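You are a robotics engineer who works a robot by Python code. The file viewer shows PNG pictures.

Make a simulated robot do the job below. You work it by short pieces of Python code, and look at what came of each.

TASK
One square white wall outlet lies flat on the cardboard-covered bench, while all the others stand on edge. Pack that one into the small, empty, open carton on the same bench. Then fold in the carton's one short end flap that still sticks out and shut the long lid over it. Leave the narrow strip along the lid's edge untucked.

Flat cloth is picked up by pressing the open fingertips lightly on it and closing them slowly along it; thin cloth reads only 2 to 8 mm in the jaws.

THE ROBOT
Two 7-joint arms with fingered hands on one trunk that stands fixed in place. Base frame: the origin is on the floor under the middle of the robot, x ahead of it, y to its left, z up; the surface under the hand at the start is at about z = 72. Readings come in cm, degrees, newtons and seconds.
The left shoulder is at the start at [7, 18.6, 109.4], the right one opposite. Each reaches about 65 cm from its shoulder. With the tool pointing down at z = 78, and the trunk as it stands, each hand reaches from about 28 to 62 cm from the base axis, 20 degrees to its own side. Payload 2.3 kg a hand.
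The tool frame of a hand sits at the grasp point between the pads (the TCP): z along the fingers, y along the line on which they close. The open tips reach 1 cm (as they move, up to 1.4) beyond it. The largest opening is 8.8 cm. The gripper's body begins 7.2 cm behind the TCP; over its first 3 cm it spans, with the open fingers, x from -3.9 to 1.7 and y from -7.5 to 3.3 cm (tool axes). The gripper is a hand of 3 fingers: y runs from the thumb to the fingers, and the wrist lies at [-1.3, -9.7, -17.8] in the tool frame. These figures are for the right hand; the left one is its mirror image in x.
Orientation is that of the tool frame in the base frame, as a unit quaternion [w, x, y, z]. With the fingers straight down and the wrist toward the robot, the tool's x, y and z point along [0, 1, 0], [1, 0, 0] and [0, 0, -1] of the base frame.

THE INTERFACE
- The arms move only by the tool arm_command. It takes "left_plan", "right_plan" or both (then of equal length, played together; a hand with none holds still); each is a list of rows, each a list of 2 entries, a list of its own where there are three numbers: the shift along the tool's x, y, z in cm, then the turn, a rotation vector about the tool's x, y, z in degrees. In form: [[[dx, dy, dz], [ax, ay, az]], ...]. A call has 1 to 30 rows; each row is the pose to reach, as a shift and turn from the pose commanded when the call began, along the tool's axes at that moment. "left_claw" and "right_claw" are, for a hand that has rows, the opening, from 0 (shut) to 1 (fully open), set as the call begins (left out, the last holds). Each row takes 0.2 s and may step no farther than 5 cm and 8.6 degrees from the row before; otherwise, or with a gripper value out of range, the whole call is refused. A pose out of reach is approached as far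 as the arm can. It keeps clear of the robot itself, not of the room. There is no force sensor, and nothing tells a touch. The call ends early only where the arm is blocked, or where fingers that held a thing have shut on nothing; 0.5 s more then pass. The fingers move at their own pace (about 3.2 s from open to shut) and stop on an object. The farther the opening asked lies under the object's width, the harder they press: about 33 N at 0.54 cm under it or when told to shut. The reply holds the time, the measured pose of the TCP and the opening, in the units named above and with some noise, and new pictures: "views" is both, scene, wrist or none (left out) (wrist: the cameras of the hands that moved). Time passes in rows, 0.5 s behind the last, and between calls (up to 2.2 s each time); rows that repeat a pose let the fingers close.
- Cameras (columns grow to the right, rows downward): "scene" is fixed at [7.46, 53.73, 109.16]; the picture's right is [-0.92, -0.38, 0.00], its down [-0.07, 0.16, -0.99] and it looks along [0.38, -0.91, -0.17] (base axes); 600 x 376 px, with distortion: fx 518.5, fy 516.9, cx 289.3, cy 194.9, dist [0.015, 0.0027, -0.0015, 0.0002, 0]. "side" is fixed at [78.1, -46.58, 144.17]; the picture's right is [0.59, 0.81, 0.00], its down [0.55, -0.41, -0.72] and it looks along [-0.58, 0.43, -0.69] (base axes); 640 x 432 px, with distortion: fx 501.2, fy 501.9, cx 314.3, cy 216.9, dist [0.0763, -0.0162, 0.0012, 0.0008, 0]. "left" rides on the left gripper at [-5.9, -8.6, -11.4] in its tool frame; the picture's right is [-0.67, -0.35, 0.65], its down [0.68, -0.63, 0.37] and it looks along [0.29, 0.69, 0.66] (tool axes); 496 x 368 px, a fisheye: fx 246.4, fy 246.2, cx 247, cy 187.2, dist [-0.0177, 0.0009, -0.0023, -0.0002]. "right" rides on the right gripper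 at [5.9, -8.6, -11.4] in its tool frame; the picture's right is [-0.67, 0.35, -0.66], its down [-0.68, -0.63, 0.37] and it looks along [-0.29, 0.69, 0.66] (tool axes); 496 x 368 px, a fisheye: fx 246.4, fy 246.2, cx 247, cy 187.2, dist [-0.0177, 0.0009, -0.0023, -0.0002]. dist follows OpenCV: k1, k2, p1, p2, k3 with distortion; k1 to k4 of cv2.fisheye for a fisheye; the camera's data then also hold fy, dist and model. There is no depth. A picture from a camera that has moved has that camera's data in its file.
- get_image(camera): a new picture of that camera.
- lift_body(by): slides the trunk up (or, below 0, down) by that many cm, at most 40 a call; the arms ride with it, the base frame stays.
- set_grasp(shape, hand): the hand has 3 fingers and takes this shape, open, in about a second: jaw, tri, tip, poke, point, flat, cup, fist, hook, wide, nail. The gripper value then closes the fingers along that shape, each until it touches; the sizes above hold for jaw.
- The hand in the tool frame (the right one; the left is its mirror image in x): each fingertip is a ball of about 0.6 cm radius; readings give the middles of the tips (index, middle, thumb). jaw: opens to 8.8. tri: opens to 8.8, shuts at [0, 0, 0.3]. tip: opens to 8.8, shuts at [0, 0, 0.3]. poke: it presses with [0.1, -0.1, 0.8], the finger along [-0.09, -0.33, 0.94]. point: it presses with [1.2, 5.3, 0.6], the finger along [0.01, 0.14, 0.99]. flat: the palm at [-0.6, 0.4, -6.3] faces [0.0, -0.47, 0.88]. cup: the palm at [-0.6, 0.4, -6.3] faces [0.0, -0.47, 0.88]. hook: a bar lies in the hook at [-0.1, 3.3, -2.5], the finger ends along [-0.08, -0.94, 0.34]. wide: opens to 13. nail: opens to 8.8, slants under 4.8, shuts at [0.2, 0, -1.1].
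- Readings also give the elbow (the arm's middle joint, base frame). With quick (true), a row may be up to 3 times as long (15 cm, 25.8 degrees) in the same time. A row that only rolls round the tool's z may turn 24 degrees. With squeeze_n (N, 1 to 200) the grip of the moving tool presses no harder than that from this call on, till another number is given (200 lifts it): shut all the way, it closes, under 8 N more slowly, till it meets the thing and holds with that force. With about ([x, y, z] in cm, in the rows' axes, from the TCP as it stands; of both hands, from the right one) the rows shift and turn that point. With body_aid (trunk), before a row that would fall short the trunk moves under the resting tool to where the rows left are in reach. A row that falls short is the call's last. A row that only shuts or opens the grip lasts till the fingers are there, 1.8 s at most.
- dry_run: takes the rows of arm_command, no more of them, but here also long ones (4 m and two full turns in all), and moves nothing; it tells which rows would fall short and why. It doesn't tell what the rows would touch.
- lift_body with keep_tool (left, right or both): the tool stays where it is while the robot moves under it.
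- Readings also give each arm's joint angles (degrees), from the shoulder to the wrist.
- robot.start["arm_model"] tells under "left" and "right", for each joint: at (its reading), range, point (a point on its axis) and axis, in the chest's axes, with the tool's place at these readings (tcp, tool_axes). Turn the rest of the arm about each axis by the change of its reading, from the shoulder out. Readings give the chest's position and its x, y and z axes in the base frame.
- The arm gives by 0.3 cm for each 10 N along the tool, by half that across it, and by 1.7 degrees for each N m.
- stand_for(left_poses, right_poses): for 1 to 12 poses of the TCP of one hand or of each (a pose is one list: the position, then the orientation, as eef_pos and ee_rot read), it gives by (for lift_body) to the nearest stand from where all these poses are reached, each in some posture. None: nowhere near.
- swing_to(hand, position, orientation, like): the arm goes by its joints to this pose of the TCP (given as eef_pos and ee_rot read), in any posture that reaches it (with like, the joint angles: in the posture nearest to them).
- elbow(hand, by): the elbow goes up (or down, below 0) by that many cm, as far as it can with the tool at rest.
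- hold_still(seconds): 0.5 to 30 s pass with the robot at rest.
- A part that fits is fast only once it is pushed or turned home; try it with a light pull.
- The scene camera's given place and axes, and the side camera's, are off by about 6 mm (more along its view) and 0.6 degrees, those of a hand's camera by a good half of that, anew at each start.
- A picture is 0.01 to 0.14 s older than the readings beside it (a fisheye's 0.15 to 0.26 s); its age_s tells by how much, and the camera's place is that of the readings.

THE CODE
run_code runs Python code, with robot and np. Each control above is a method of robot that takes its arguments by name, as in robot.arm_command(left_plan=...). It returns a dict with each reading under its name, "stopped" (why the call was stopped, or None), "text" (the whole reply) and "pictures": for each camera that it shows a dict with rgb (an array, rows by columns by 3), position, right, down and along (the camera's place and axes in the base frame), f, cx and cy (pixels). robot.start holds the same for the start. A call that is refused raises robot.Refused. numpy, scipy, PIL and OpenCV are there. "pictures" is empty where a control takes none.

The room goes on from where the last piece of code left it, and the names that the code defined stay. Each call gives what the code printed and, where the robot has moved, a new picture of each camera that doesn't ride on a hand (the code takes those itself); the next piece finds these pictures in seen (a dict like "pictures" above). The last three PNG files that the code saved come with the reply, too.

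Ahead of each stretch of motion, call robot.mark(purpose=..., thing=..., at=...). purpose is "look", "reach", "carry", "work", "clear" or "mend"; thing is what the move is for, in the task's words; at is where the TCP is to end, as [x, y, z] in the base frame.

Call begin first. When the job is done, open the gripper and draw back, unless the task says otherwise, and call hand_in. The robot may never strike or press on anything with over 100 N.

Request:
begin()

```text
The code runs in /workdir/runs/start0.
clock: 0.0
left_eef_pos: [46.2, -0.9, 103.56]
left_ee_rot: [-0.001, 0.707, 0.708, 0.0]
left_gripper_width: 8.77
left_shape: jaw
left_fingertips: [[-0.49, 4.9, 0.28], [0.9, 5.02, 0.35], [-0.01, -4.97, 0.06]]
left_joint angles: [133.6, 3.7, 60.4, 82.1, 101.6, 62.3, -106.1]
left_elbow: [24.37, 17.98, 124.51]
right_eef_pos: [28.45, -35.85, 109.92]
right_ee_rot: [0.001, 0.706, 0.708, -0.001]
right_gripper_width: 8.76
right_shape: jaw
right_fingertips: [[0.58, 4.9, 0.2], [-0.86, 4.91, 0.33], [0.0, -5.01, 0.08]]
right_joint angles: [170.2, -9.2, -69.6, 112.4, 52.1, -66.5, -87.2]
right_elbow: [11.92, -17.15, 131.76]
trunk travel left (down, up): [-65.2, 18.8]
chest position: [0.51, -0.17, 109.58]
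chest axes: [[1.0, 0.0002, -0.0039], [-0.0002, 1.0, 0.0017], [0.0039, -0.0017, 1.0]]
at 0 s; pictures: scene, side
```

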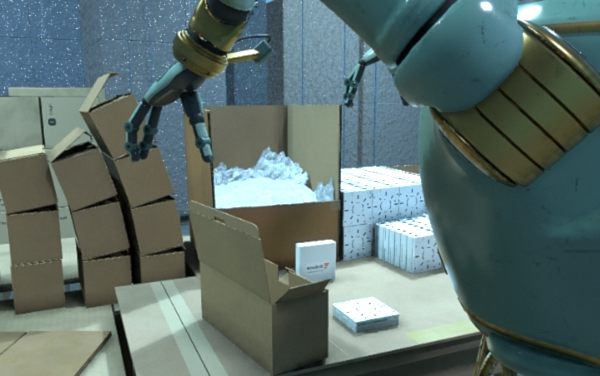

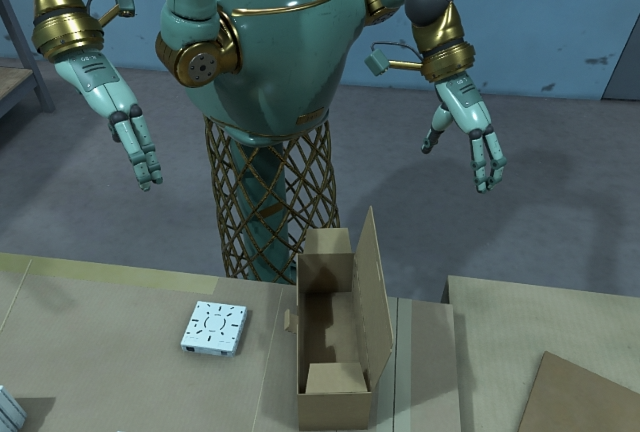

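```python
from PIL import Image
import cv2, json
print(robot.start.keys())
P={}
for c in ['scene','side','left','right']:
    r=robot.get_image(camera=c)
    p=r['pictures'][c]; P[c]=p
    print(c,{k:v for k,v in p.items() if k!='rgb'})
def save(p,name,s=2,box=None):
    im=Image.fromarray(p['rgb'] if isinstance(p,dict) else p)
    if box: im=im.crop(box)
    im=im.resize((int(im.width*s),int(im.height*s)),Image.LANCZOS); im.save(name)
save(P['left'],'l.png');save(P['right'],'r.png');save(P['side'],'s.png',4,(160,190,440,432))
print(robot.start['arm_model'])
```

```text
dict_keys(['stopped', 'text', 'clock', 'left_eef_pos', 'left_ee_rot', 'left_gripper_width', 'left_shape', 'left_fingertips', 'left_joint angles', 'left_elbow', 'right_eef_pos', 'right_ee_rot', 'right_gripper_width', 'right_shape', 'right_fingertips', 'right_joint angles', 'right_elbow', 'trunk travel left (down, up)', 'chest position', 'chest axes', 'pictures', 'arm_model'])
scene {'position': array([  7.46,  53.73, 109.16]), 'right': array([-0.9241, -0.3821,  0.    ]), 'down': array([-0.0655,  0.1585, -0.9852]), 'along': array([ 0.3765, -0.9104, -0.1715]), 'f': 518.5, 'cx': 289.3, 'cy': 194.9, 'fy': 516.9, 'dist': array([ 0.015 ,  0.0027, -0.0015,  0.0002,  0.    ]), 'model': 'radial', 'age_s': 0.101}
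side {'position': array([ 78.1 , -46.58, 144.17]), 'right': array([0.593 , 0.8052, 0.    ]), 'down': array([ 0.5545, -0.4084, -0.725 ]), 'along': array([-0.5838,  0.43  , -0.6887]), 'f': 501.2, 'cx': 314.3, 'cy': 216.9, 'fy': 501.9, 'dist': array([ 0.0763, -0.0162,  0.0012,  0.0008,  0.    ]), 'model': 'radial', 'age_s': 0.099}
left {'position': array([ 37.69,  -6.87, 114.95]), 'right': array([-0.3482, -0.6698, -0.6559]), 'down': array([-0.631 ,  0.6848, -0.3644]), 'along': array([ 0.6932,  0.287 , -0.6612]), 'f': 246.4, 'cx': 247.0, 'cy': 187.2, 'fy': 246.2, 'dist': array([-0.0177,  0.0009, -0.0023, -0.0002]), 'model': 'fisheye', 'age_s': 0.197}
right {'position': array([ 20.03, -29.89, 121.49]), 'right': array([ 0.3507, -0.6675,  0.6569]), 'down': array([-0.6264, -0.6885, -0.3653]), 'along': array([ 0.6961, -0.2834, -0.6597]), 'f': 246.4, 'cx': 247.0, 'cy': 187.2, 'fy': 246.2, 'dist': array([-0.0177,  0.0009, -0.0023, -0.0002]), 'model': 'fisheye', 'age_s': 0.18}
{'left': {'at': [133.64, 3.67, 60.39, 82.06, 101.62, 62.31, -106.15], 'range': [[-66.0, 170.0], [-23.0, 147.0], [-147.0, 147.0], [2.0, 144.0], [-164.0, 164.0], [-115.0, 115.0], [-172.0, 172.0]], 'point': [[6.58, 13.41, -0.03], [6.58, 18.78, -0.03], [11.52, 19.23, 4.71], [23.92, 18.27, 15.06], [28.68, 12.95, 15.26], [35.54, 0.73, 12.14], [38.88, 0.72, 7.77]], 'axis': [[0.0, -1.0, 0.0017], [-0.6929, 0.0012, 0.721], [-0.7196, -0.0652, -0.6914], [0.5796, 0.492, -0.6496], [-0.4783, 0.8508, 0.2177], [0.763, 0.2799, 0.5827], [-0.6073, 0.0016, 0.7945]], 'slides': [False, False, False, False, False, False, False], 'tcp': [45.36, -0.58, -5.58], 'tool_axes': [[-0.0005, 1.0, -0.0023], [1.0, 0.0005, 0.0069], [0.0069, -0.0023, -1.0]]}, 'right': {'at': [170.16, -9.22, -69.58, 112.39, 52.1, -66.47, -87.25], 'range': [[-66.0,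 170.0], [-23.0, 147.0], [-147.0, 147.0], [2.0, 144.0], [-164.0, 164.0], [-115.0, 115.0], [-172.0, 172.0]], 'point': [[6.58, -13.04, 0.02], [6.58, -18.41, 0.03], [7.71, -17.3, 6.71], [11.2, -16.84, 22.5], [13.76, -23.5, 22.72], [17.76, -36.67, 18.61], [21.1, -36.68, 14.24]], 'axis': [[0.0, -1.0, 0.0017], [0.9859, -0.0003, -0.1672], [0.165, 0.1618, 0.9729], [0.9146, 0.3441, -0.2124], [0.2785, -0.9168, -0.2862], [-0.7932, -0.0514, -0.6068], [0.6078, -0.0029, -0.7941]], 'slides': [False, False, False, False, False, False, False], 'tcp': [27.58, -35.47, 0.89], 'tool_axes': [[-0.001, 1.0, -0.0044], [1.0, 0.001, 0.0075], [0.0075, -0.0044, -1.0]]}}
at 0 s; pictures: l.png, r.png, s.png
```

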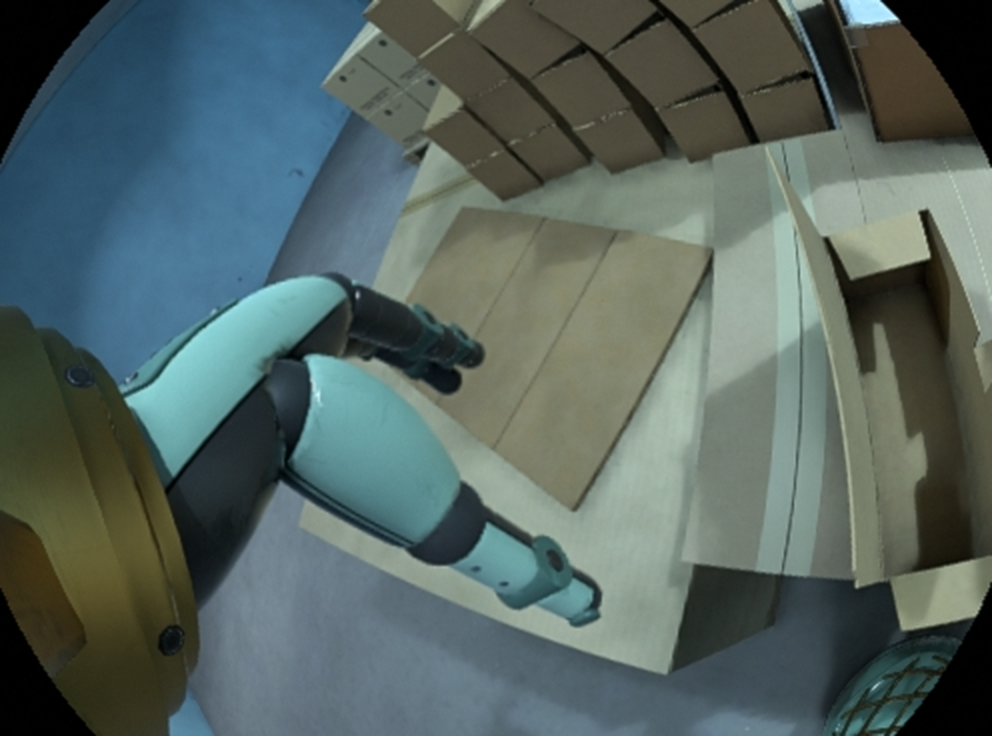

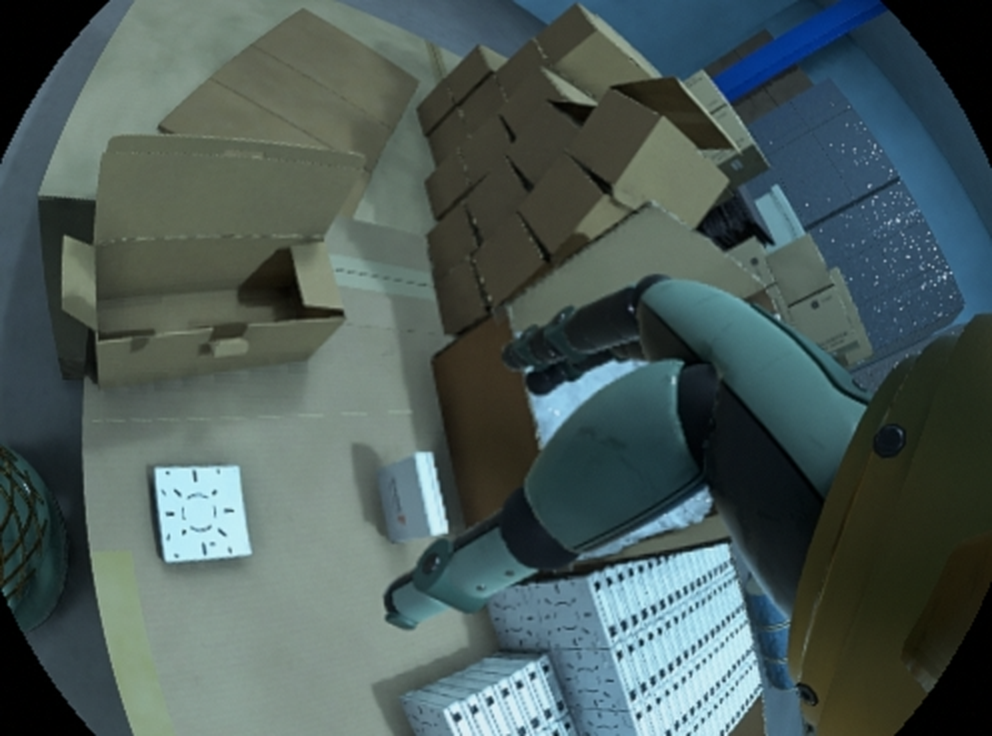

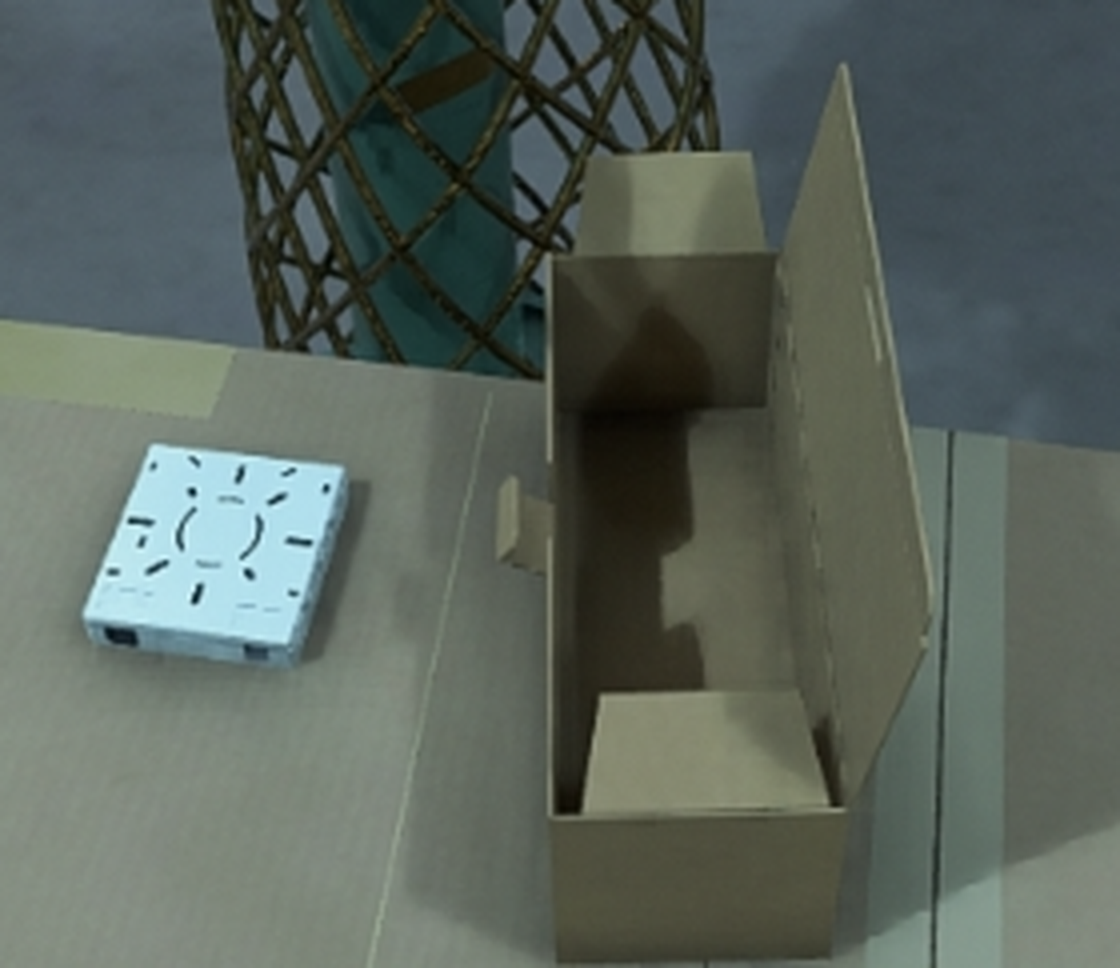

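```python
save(P['scene'],'sc.png',5,(170,180,420,376));save(P['right'],'r.png',6,(10,50,200,200));save(P['left'],'l.png',4,(360,55,496,330))
```

```text
at 0 s; pictures: sc.png, r.png, l.png
```

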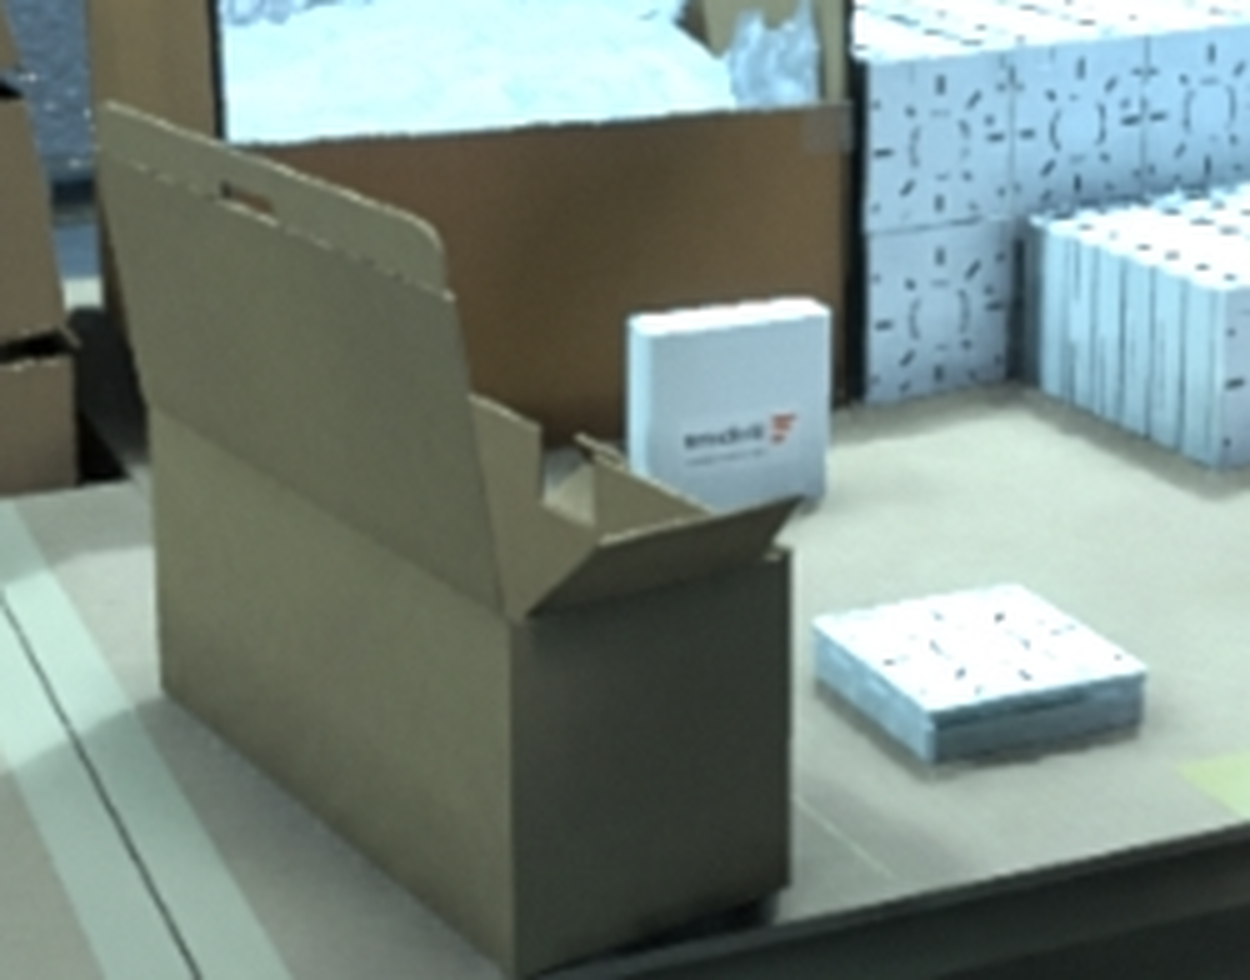

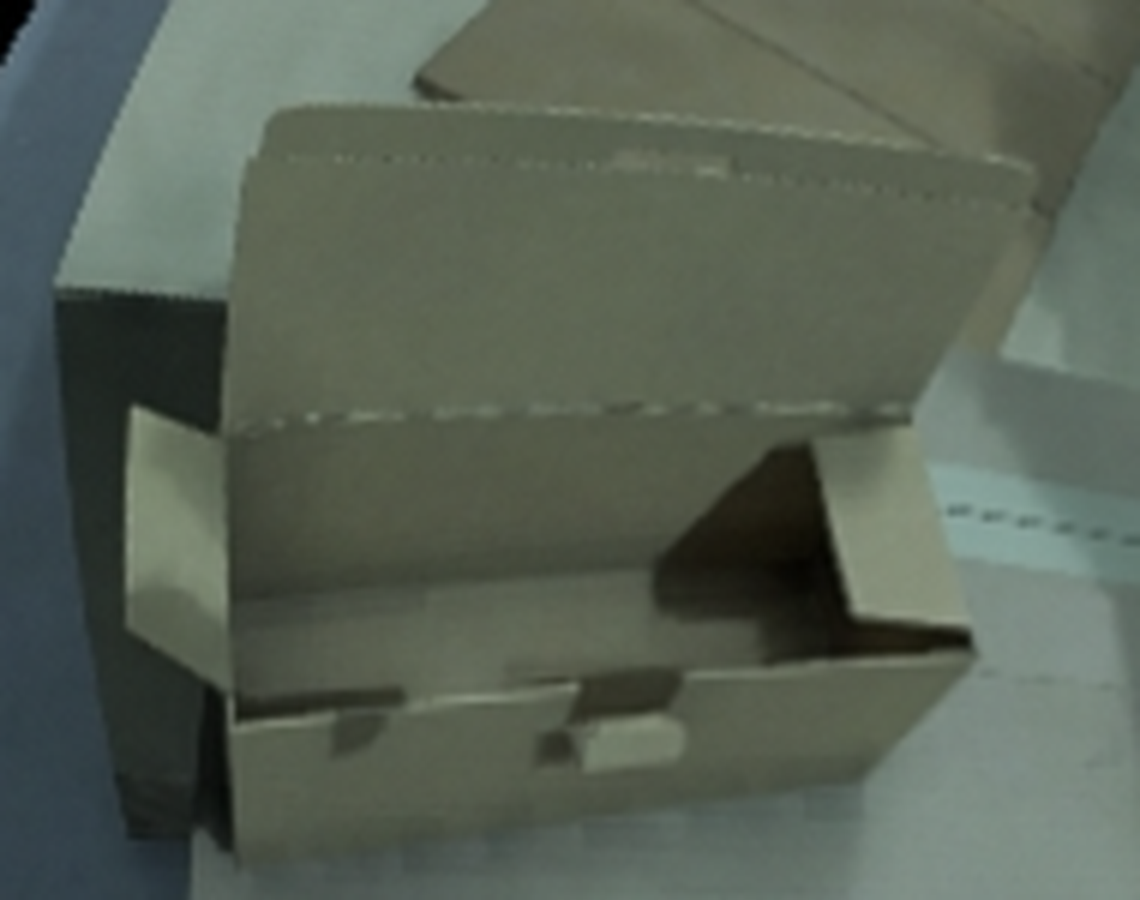

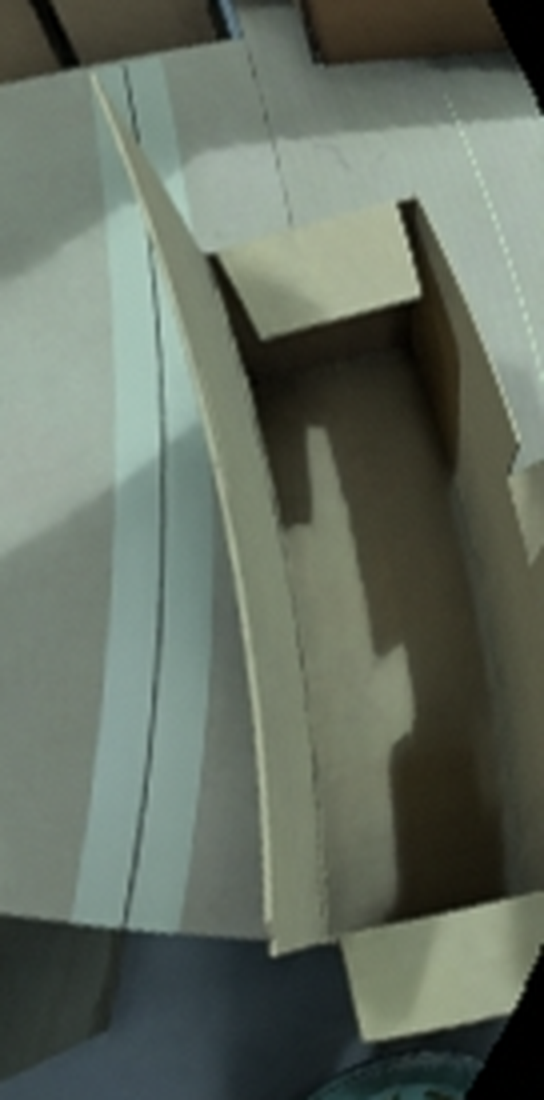

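```python
from scipy.spatial.transform import Rotation as Rot
from scipy.optimize import least_squares
np.set_printoptions(precision=2,suppress=True)
def K(p): return np.array([[p['f'],0,p['cx']],[0,p['fy'],p['cy']],[0,0,1.]])
def ray(p,uv):
    pts=np.array([[uv]],float)
    if p['model']=='fisheye': n=cv2.fisheye.undistortPoints(pts,K(p),np.array(p['dist']))[0,0]
    else: n=cv2.undistortPoints(pts,K(p),np.array(p['dist']))[0,0]
    d=n[0]*p['right']+n[1]*p['down']+p['along']; return np.array(p['position']),d/np.linalg.norm(d)
def proj(p,X):
    X=np.atleast_2d(X).astype(float)-p['position']
    c=np.stack([X@p['right'],X@p['down'],X@p['along']],1)
    if p['model']=='fisheye':
        r=np.hypot(c[:,0],c[:,1]); th=np.arctan2(r,c[:,2]); k=p['dist']
        td=th*(1+k[0]*th**2+k[1]*th**4+k[2]*th**6+k[3]*th**8)
        return np.stack([p['f']*td*c[:,0]/r+p['cx'],p['fy']*td*c[:,1]/r+p['cy']],1)
    return cv2.projectPoints(c,np.zeros(3),np.zeros(3),K(p),np.array(p['dist']))[0][:,0]
def onz(p,uv,z):
    o,d=ray(p,uv); return o+d*(z-o[2])/d[2]
def tri(obs):
    A=np.zeros((3,3));b=np.zeros(3);rs=[]
    for p,uv in obs:
        o,d=ray(p,uv);M=np.eye(3)-np.outer(d,d);A+=M;b+=M@o;rs.append((o,M))
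    X=np.linalg.solve(A,b); return X,np.array([np.linalg.norm(M@(X-o)) for o,M in rs])
def zz(box,s): return lambda X,Y:(box[0]+X/s-.5,box[1]+Y/s-.5)
sd=lambda X,Y:(P['side'],zz((160,190),4)(X,Y))
sc=lambda X,Y:(P['scene'],zz((170,180),5)(X,Y))
rr=lambda X,Y:(P['right'],zz((10,50),6)(X,Y))
r2=lambda X,Y:(P['right'],zz((0,0),2)(X,Y))
ll=lambda X,Y:(P['left'],zz((360,55),4)(X,Y))
pts={
'top near right':[sd(550,255),sc(790,548),rr(235,727)],
'top near left':[sd(780,254),sc(512,620),rr(222,433)],
'top far right':[sd(551,818),rr(975,650),ll(413,199)],
'top far left':[sd(846,810),sc(150,403),rr(912,412),ll(208,255)],
'bot far right':[sd(557,962),rr(866,775)],
'bot far left':[sd(830,957),sc(163,690)],
'bot near right':[sc(788,885),rr(240,866)],
'flap tip right':[sd(590,154),sc(803,497),rr(127,627)],
'flap tip left':[sd(751,152),sc(600,543),rr(134,405),ll(364,1040)],
'farflap tip right':[sd(600,692),rr(853,615),ll(421,296)],
'farflap tip left':[sd(798,690),rr(812,440),ll(264,338)],
'lid crease near':[sc(453,295),rr(248,160)],
'lid crease far':[sd(925,645),sc(100,160),rr(1030,207)],
'out near left':[sd(347,465),sc(932,714),r2(154,467)],
'out near right':[sd(149,445),sc(1146,668),r2(165,561)],
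'out far left':[sd(297,643),sc(812,623),r2(239,465)],
'out far right':[sd(83,618),sc(1017,584),r2(251,553)],
}
T={}
for k,o in pts.items():
    T[k],e=tri(o);print(k,T[k],e)
```

```text
top near right [ 30.76 -15.6   82.36] [0.29 0.67 0.44]
top near left [36.2  -7.75 82.21] [0.35 0.67 0.38]
top far right [ 51.2  -29.47  82.67] [0.15 0.22 0.19]
top far left [ 56.44 -21.76  82.46] [0.24 0.69 0.56 0.3 ]
bot far right [ 51.34 -29.54  72.36] [0.08 0.08]
bot far left [ 56.16 -21.57  71.26] [0.53 0.53]
bot near right [ 30.55 -15.64  71.83] [0.55 0.55]
flap tip right [ 29.3  -12.41  85.18] [0.23 0.62 0.44]
flap tip left [33.22 -7.07 85.25] [0.31 0.64 0.47 0.24]
farflap tip right [ 48.57 -25.76  82.84] [0.14 0.12 0.21]
farflap tip left [ 52.44 -20.27  82.8 ] [0.16 0.19 0.25]
lid crease near [36.98 -6.49 91.91] [0.49 0.49]
lid crease far [ 57.26 -20.22  91.65] [0.16 0.85 0.75]
out near left [ 28.88 -25.19  73.56] [0.27 0.67 0.46]
out near right [ 22.88 -31.43  73.62] [0.23 0.55 0.35]
out far left [ 35.09 -31.3   73.6 ] [0.39 0.76 0.5 ]
out far right [ 28.99 -37.46  73.67] [0.33 0.7  0.43]
at 0 s; pictures: none, as the robot has not moved
```

```python
from PIL import ImageDraw
def avg(c,n=6):
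    ps=[robot.get_image(camera=c)['pictures'][c] for i in range(n)]
    p=dict(ps[-1]); p['rgb']=np.mean([q['rgb'].astype(float) for q in ps],0).round().astype(np.uint8)
    for k in ['position','right','down','along']: p[k]=np.mean([q[k] for q in ps],0)
    return p
for c in P: P[c]=avg(c)
def RQ(q): return Rot.from_quat([q[1],q[2],q[3],q[0]])
def pose(r,h): return np.array(r[h+'_eef_pos'],float),RQ(r[h+'_ee_rot'])
def view(p,box,s,marks=[],lines=[],gain=1.0):
    a=np.clip(255*(p['rgb']/255.)**(1/gain),0,255).astype(np.uint8)
    im=Image.fromarray(a).crop(box); im=im.resize((int(im.width*s),int(im.height*s)),Image.BICUBIC)
    d=ImageDraw.Draw(im)
    f=lambda X:[((u+.5-box[0])*s,(v+.5-box[1])*s) for u,v in proj(p,X)]
    if len(marks):
        for x,y in f(np.array(marks)): d.ellipse((x-2.5,y-2.5,x+2.5,y+2.5),outline='red')
    for a_,b_ in lines:
        d.line(f(np.linspace(a_,b_,12)),fill='red',width=1)
    return im
def cat(ims,name):
    W=sum(i.width for i in ims);H=max(i.height for i in ims);o=Image.new('RGB',(W,H));x=0
    for i in ims:o.paste(i,(x,0));x+=i.width
    o.save(name)
S=robot.start
def hp(r,h):
    p,R=pose(r,h);m=1 if h=='right' else -1
    return p+R.apply(np.array(list(r[h+'_fingertips'])+[[5.9*m,-8.6,-11.4],[-1.3*m,-9.7,-17.8]]))
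cat([view(P['side'],(355,0,520,205),5,hp(S,'left')),view(P['side'],(20,0,180,205),5,hp(S,'right'))],'a.png')
cat([view(P['scene'],(110,0,290,180),6,hp(S,'left')),view(P['scene'],(330,30,400,120),6,hp(S,'right'))],'b.png')
cat([view(P['left'],(190,130,320,330),5,hp(S,'left')[:3]),view(P['right'],(180,130,310,330),5,hp(S,'right')[:3])],'c.png')
```

```text
at 0 s; pictures: a.png, b.png, c.png
```

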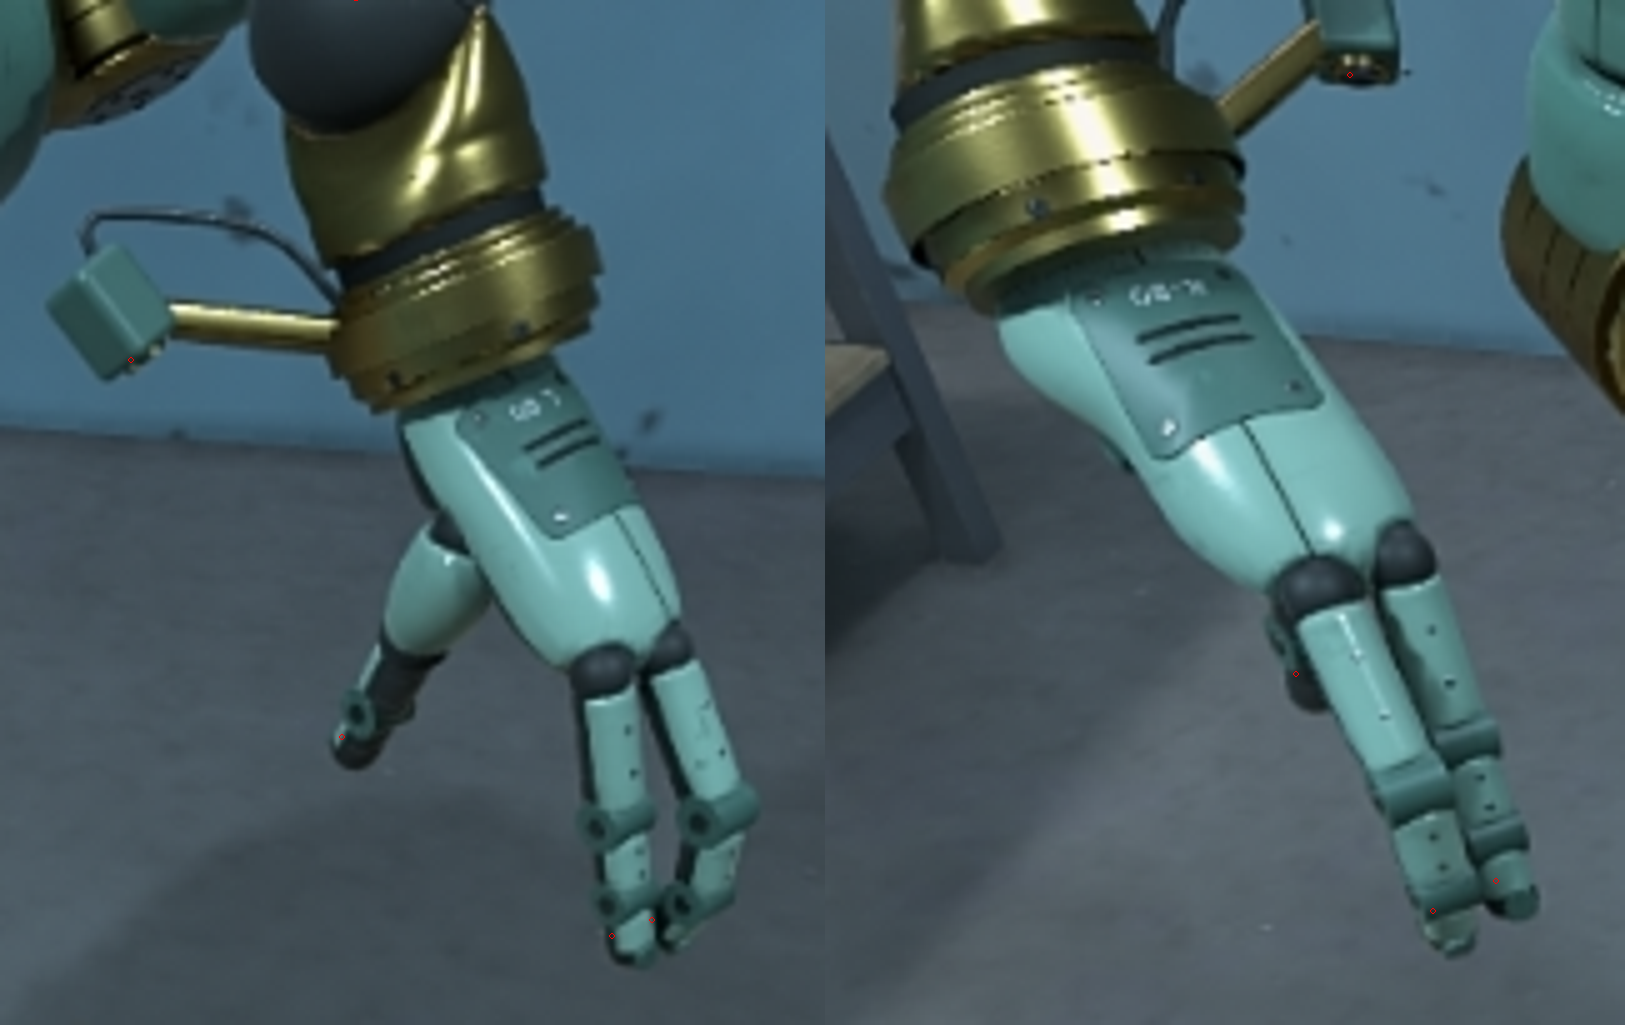

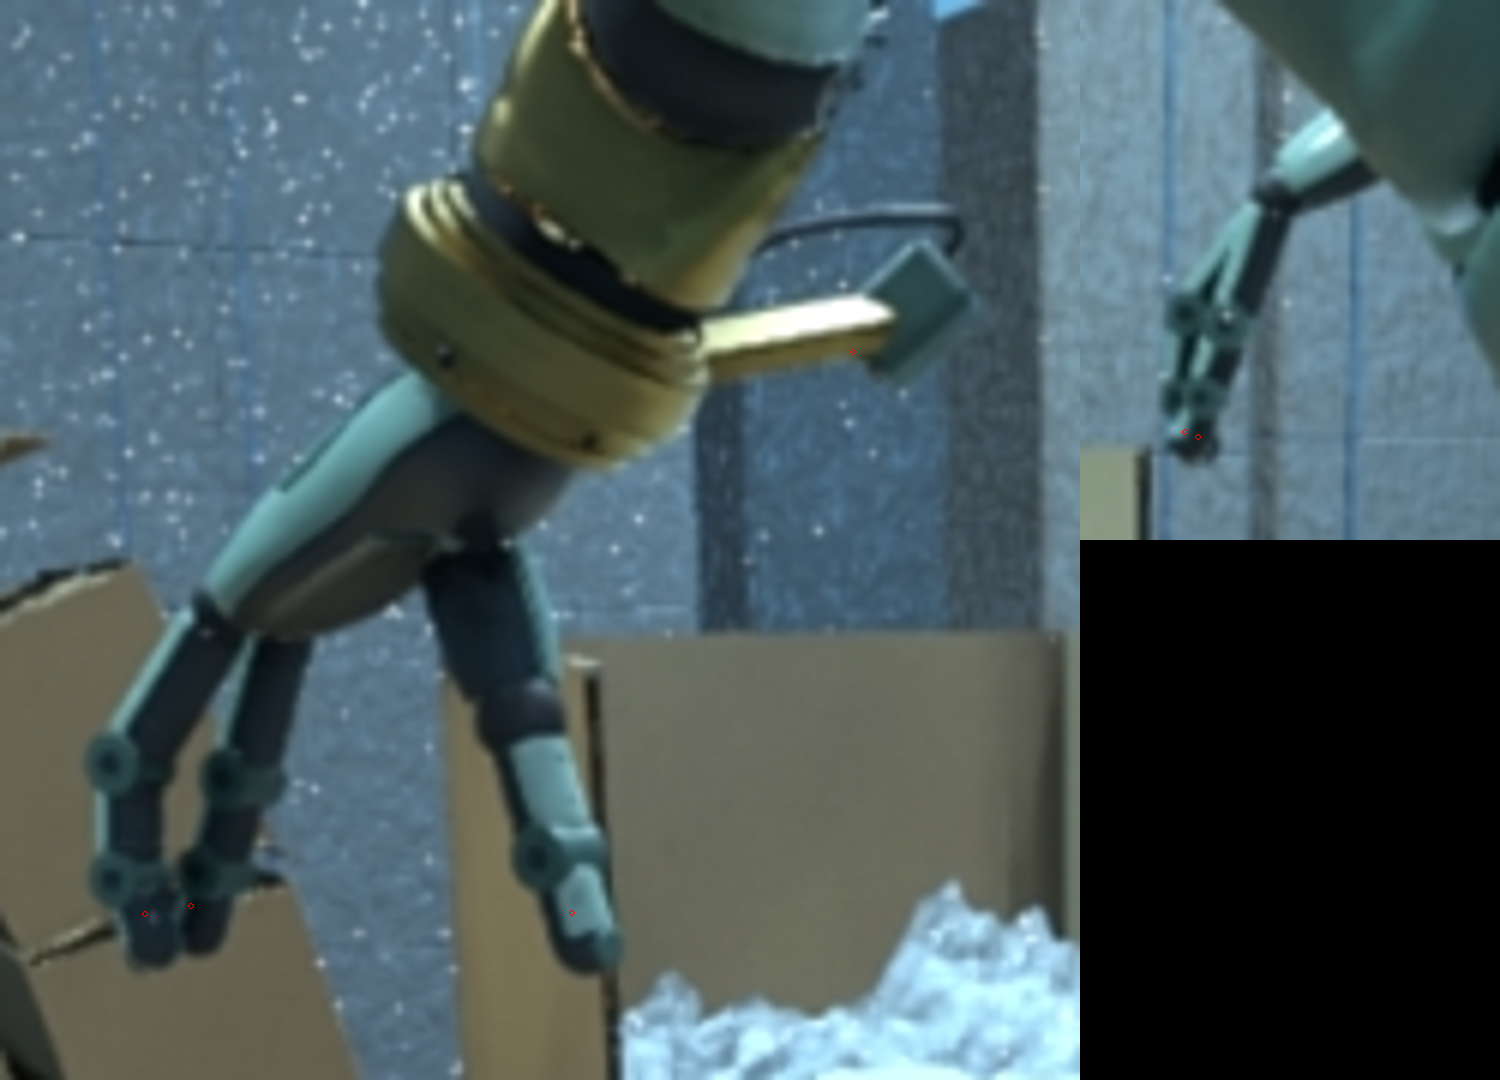

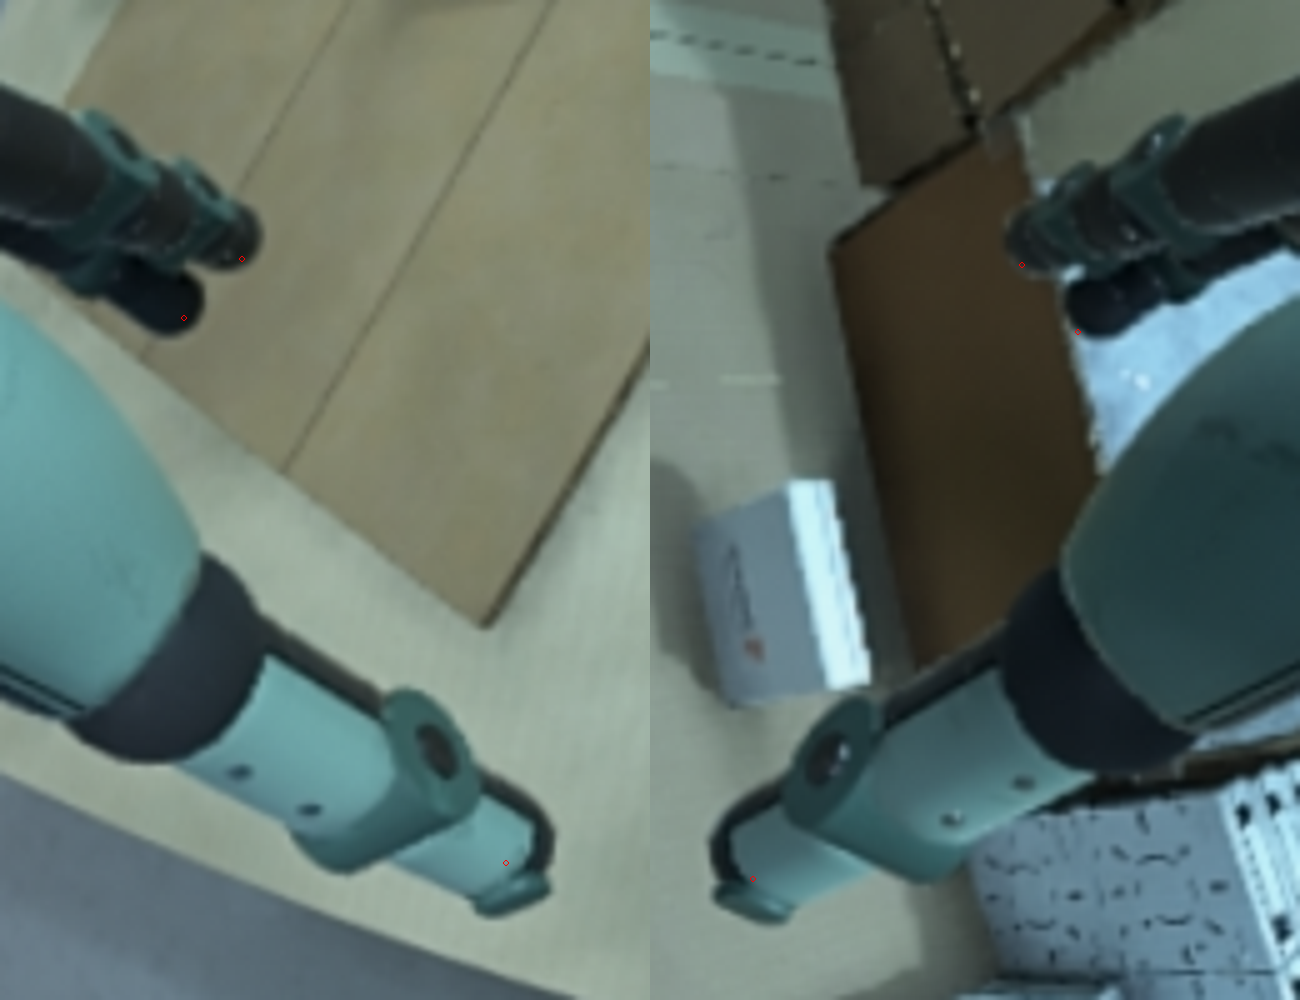

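```python
tipR=np.array([[0.53,4.9,0.24],[-0.88,4.97,0.33],[0,-5,0.08]]);tipL=tipR*[-1,1,1]
pl,Rl=pose(S,'left');pr,Rr=pose(S,'right')
TL=pl+Rl.apply(tipL);TR=pr+Rr.apply(tipR)
known=[]
for X,uv in zip(TL,[(630,945),(670,930),(355,748)]): known.append(('side',X,zz((355,0),5)(*uv)))
for X,uv in zip(TR,[(687,895),(623,930),(485,690)]): known.append(('side',X,zz((20,0),5)(*uv)))
for X,uv in zip(TL,[(203,930),(155,942),(588,942)]): known.append(('scene',X,zz((110,0),6)(*uv)))
for X,uv in zip(TR,[(106,442),(120,446)]): known.append(('scene',X,zz((330,30),6)(*uv)))
for X,uv in zip(TL,[(228,236),(170,301),(500,848)]): known.append(('left',X,zz((190,130),5)(*uv)))
for X,uv in zip(TR,[(389,242),(448,304),(113,855)]): known.append(('right',X,zz((180,130),5)(*uv)))
sd=lambda X,Y:('side',zz((160,190),4)(X,Y))
sc=lambda X,Y:('scene',zz((170,180),5)(X,Y))
rr=lambda X,Y:('right',zz((10,50),6)(X,Y))
r2=lambda X,Y:('right',zz((0,0),2)(X,Y))
ll=lambda X,Y:('left',zz((360,55),4)(X,Y))
pts={
'top near right':[sd(550,255),sc(790,548),rr(235,727)],
'top near left':[sd(780,254),sc(512,620),rr(222,433)],
'top far right':[sd(551,818),rr(975,650),ll(413,199)],
'top far left':[sd(846,810),sc(150,403),rr(912,412),ll(208,255)],
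'bot far right':[sd(557,962),rr(866,775)],
'bot far left':[sd(830,957),sc(163,690)],
'bot near right':[sc(788,885),rr(240,866)],
'flap tip right':[sd(590,154),sc(803,497),rr(127,627)],
'flap tip left':[sd(751,152),sc(600,543),rr(134,405),ll(364,1040)],
'farflap tip right':[sd(600,692),rr(853,615),ll(421,296)],
'farflap tip left':[sd(798,690),rr(812,440),ll(264,338)],
'lid crease near':[sc(453,295),rr(248,160)],
'lid crease far':[sd(925,645),sc(100,160),rr(1030,207)],
'out near left':[sd(347,465),sc(932,714),r2(154,467)],
'out near right':[sd(149,445),sc(1146,668),r2(165,561)],
'out far left':[sd(297,643),sc(812,623),r2(239,465)],
'out far right':[sd(83,618),sc(1017,584),r2(251,553)],
}
cams=['scene','side','left','right']
def adj(p,x):
    q=dict(p);R=Rot.from_rotvec(np.radians(x[3:]))
    q['position']=p['position']+x[:3]
    for k in['right','down','along']:q[k]=R.apply(p[k])
    return q
names=list(pts)
def res(x):
    C={c:adj(P[c],x[6*i:6*i+6]) for i,c in enumerate(cams)}
    r=[]
    for i,c in enumerate(cams):
        s=1 if i<2 else .55
        r+=list(x[6*i:6*i+3]/(.5*s))+list(x[6*i+3:6*i+6]/(.45*s))
    for c,X,uv in known: r+=list((proj(C[c],X)[0]-uv)/1.0)
    for j,n in enumerate(names):
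        for c,uv in pts[n]: r+=list((proj(C[c],x[24+3*j:27+3*j])[0]-uv)/.6)
    return np.array(r)
sol=least_squares(res,np.r_[np.zeros(24),np.concatenate([T[n] for n in names])],loss='soft_l1')
print(sol.x[:24].reshape(4,6),np.std(sol.fun))
CX={c:sol.x[6*i:6*i+6] for i,c in enumerate(cams)}
C={c:adj(P[c],CX[c]) for c in cams}
for j,n in enumerate(names): T[n]=sol.x[24+3*j:27+3*j];print(n,T[n],tri([(C[c],uv) for c,uv in pts[n]])[1])
M=list(T.values())
cat([view(C['side'],(170,290,260,370),7,M),view(C['scene'],(325,285,410,345),7,M)],'a.png')
cat([view(C['right'],(65,220,135,290),8,M)],'b.png')
```

```text
[[ 0.21  0.05  0.37  0.21 -0.57 -0.06]
 [-0.26  0.14  0.12 -0.18  0.14  0.2 ]
 [-0.13  0.14 -0.25 -0.02  0.17 -0.12]
 [-0.14 -0.15 -0.27  0.04  0.41 -0.08]] 0.5140425139892819
top near right [ 30.62 -15.83  82.61] [0.05 0.04 0.05]
top near left [36.05 -8.   82.46] [0.08 0.06 0.09]
top far right [ 50.72 -29.54  82.38] [0.12 0.08 0.05]
top far left [ 56.15 -21.76  82.55] [0.06 0.15 0.09 0.13]
bot far right [ 50.7  -29.7   72.13] [0.04 0.04]
bot far left [ 56.23 -21.65  71.89] [0.03 0.03]
bot near right [ 30.58 -15.76  71.93] [0.03 0.03]
flap tip right [ 29.17 -12.66  85.42] [0.07 0.05 0.07]
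flap tip left [33.05 -7.17 85.43] [0.05 0.03 0.06 0.02]
farflap tip right [ 48.1  -25.8   82.61] [0.03 0.04 0.05]
farflap tip left [ 51.97 -20.31  82.56] [0.02 0.04 0.04]
lid crease near [36.98 -6.66 92.  ] [0.03 0.03]
lid crease far [ 56.95 -20.27  91.83] [0.09 0.16 0.16]
out near left [ 28.74 -25.34  73.82] [0.05 0.04 0.04]
out near right [ 22.78 -31.57  73.88] [0.1  0.09 0.09]
out far left [ 34.91 -31.39  73.84] [0.13 0.06 0.11]
out far right [ 28.84 -37.56  73.9 ] [0.05 0.06 0.04]
at 0 s; pictures: a.png, b.png
```

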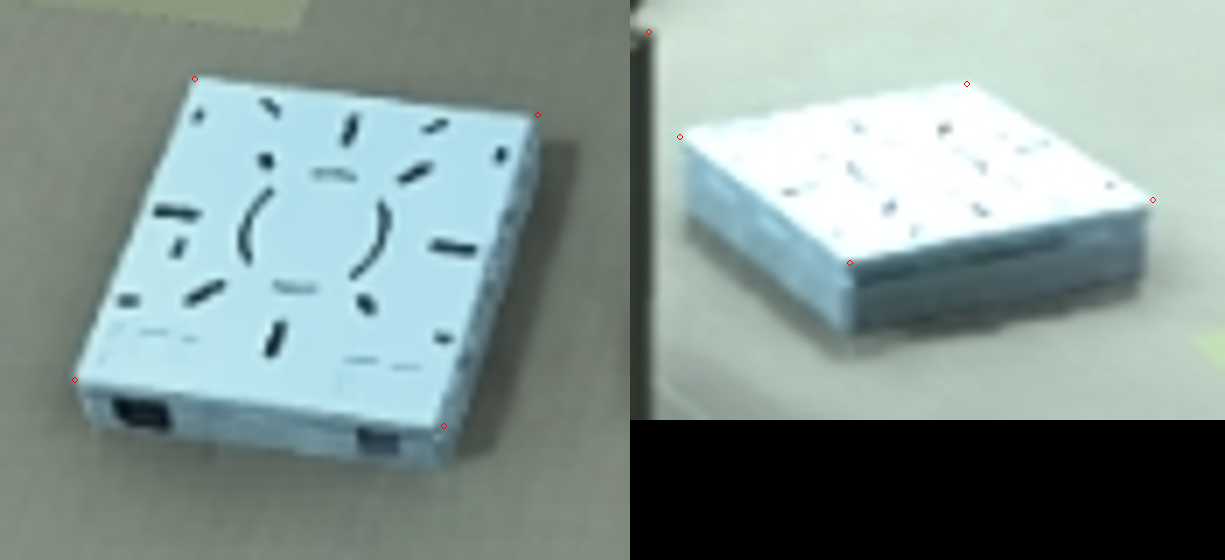

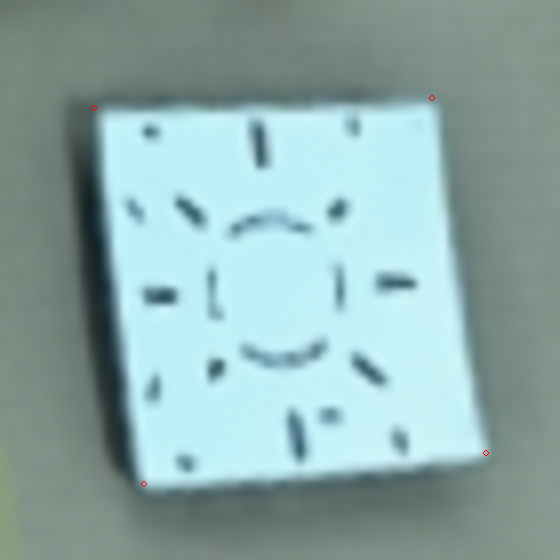

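```python
W0=np.array([-1.3,-9.7,-17.8]);AX=np.array([0,.607,.794]);AX/=np.linalg.norm(AX);E1=np.array([1.,0,0]);E2=np.cross(AX,E1)
def ring(d,r,n=36):
    t=np.linspace(0,2*np.pi,n,endpoint=False);return W0+d*AX+r*(np.outer(np.cos(t),E1)+np.outer(np.sin(t),E2))
cr=np.array([-.67,.35,-.66]);cd=np.array([-.68,-.63,.37]);ca=np.array([-.29,.69,.66]);c0=np.array([5.9,-8.6,-11.4])
def toL(X): return Rl.inv().apply(X-pl)*[-1,1,1]
A=lambda X,Y:(C['side'],zz((355,0),5)(X,Y));B=lambda X,Y:(C['scene'],zz((110,0),6)(X,Y))
for n,o in {'cambox':[A(110,312),B(908,312)],'rod end':[A(165,318),B(885,320)],'rod start':[A(345,336),B(660,355)],'ring':[A(468,308),B(540,325)],'knuckle mid':[A(665,650),B(218,618)],'pip mid':[A(718,815),B(132,765)],'pip idx':[A(618,822),B(245,778)]}.items():
    X,e=tri(o);x=toL(X);print(n,x,e,(x-W0)@AX,[(x-c0)@v for v in(cr,cd,ca)])
box=np.array([c0+a*1.1*cr+b*1.1*cd+c*ca for a in(-1,1) for b in(-1,1) for c in(-1.8,-.1)])
Mo=np.vstack([ring(5.0,3.5),ring(6.6,3.5),ring(7.6,3.0),box])
ML=pl+Rl.apply(Mo*[-1,1,1]);MR=pr+Rr.apply(Mo)
cat([view(C['side'],(355,0,520,120),5,ML),view(C['side'],(20,0,180,120),5,MR)],'a.png')
cat([view(C['scene'],(140,0,290,110),7,ML)],'b.png')
```

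```text
cambox [  6.37  -9.56 -12.64] [0.01 0.01] 4.180409939663197 [np.float64(0.1669210746530807), np.float64(-0.1704996686996447), np.float64(-1.6211278437479497)]
rod end [  4.73  -9.6  -12.18] [0.25 0.25] 4.5244014498432135 [np.float64(0.9460485207935782), np.float64(1.1416784470872272), np.float64(-0.8670466649159287)]
rod start [  1.17  -6.65 -11.53] [0.08 0.08] 6.829815272735334 [np.float64(3.938602150404389), np.float64(1.9406040064852828), np.float64(2.6279477905416475)]
ring [ -1.67  -5.55 -11.87] [0.03 0.03] 7.2265063457780645 [np.float64(6.453606943637694), np.float64(3.056791353258547), np.float64(3.986118847454368)]
knuckle mid [-1.37  2.48 -6.44] [0.05 0.05] 16.422275868280547 [np.float64(5.473975248539453), np.float64(-0.20701612314113843), np.float64(13.026123629452993)]
pip mid [-0.94  5.28 -3.42] [0.01 0.01] 20.52692297016304 [np.float64(4.1751776072318165), np.float64(-1.1400721098496083), np.float64(16.83320749484968)]
pip idx [ 0.79  3.78 -3.08] [0.03 0.03] 19.876117310550832 [np.float64(2.2678409251606433), np.float64(-1.2466630783070491), np.float64(15.510735350735393)]
at 0 s; pictures: a.png, b.png
```

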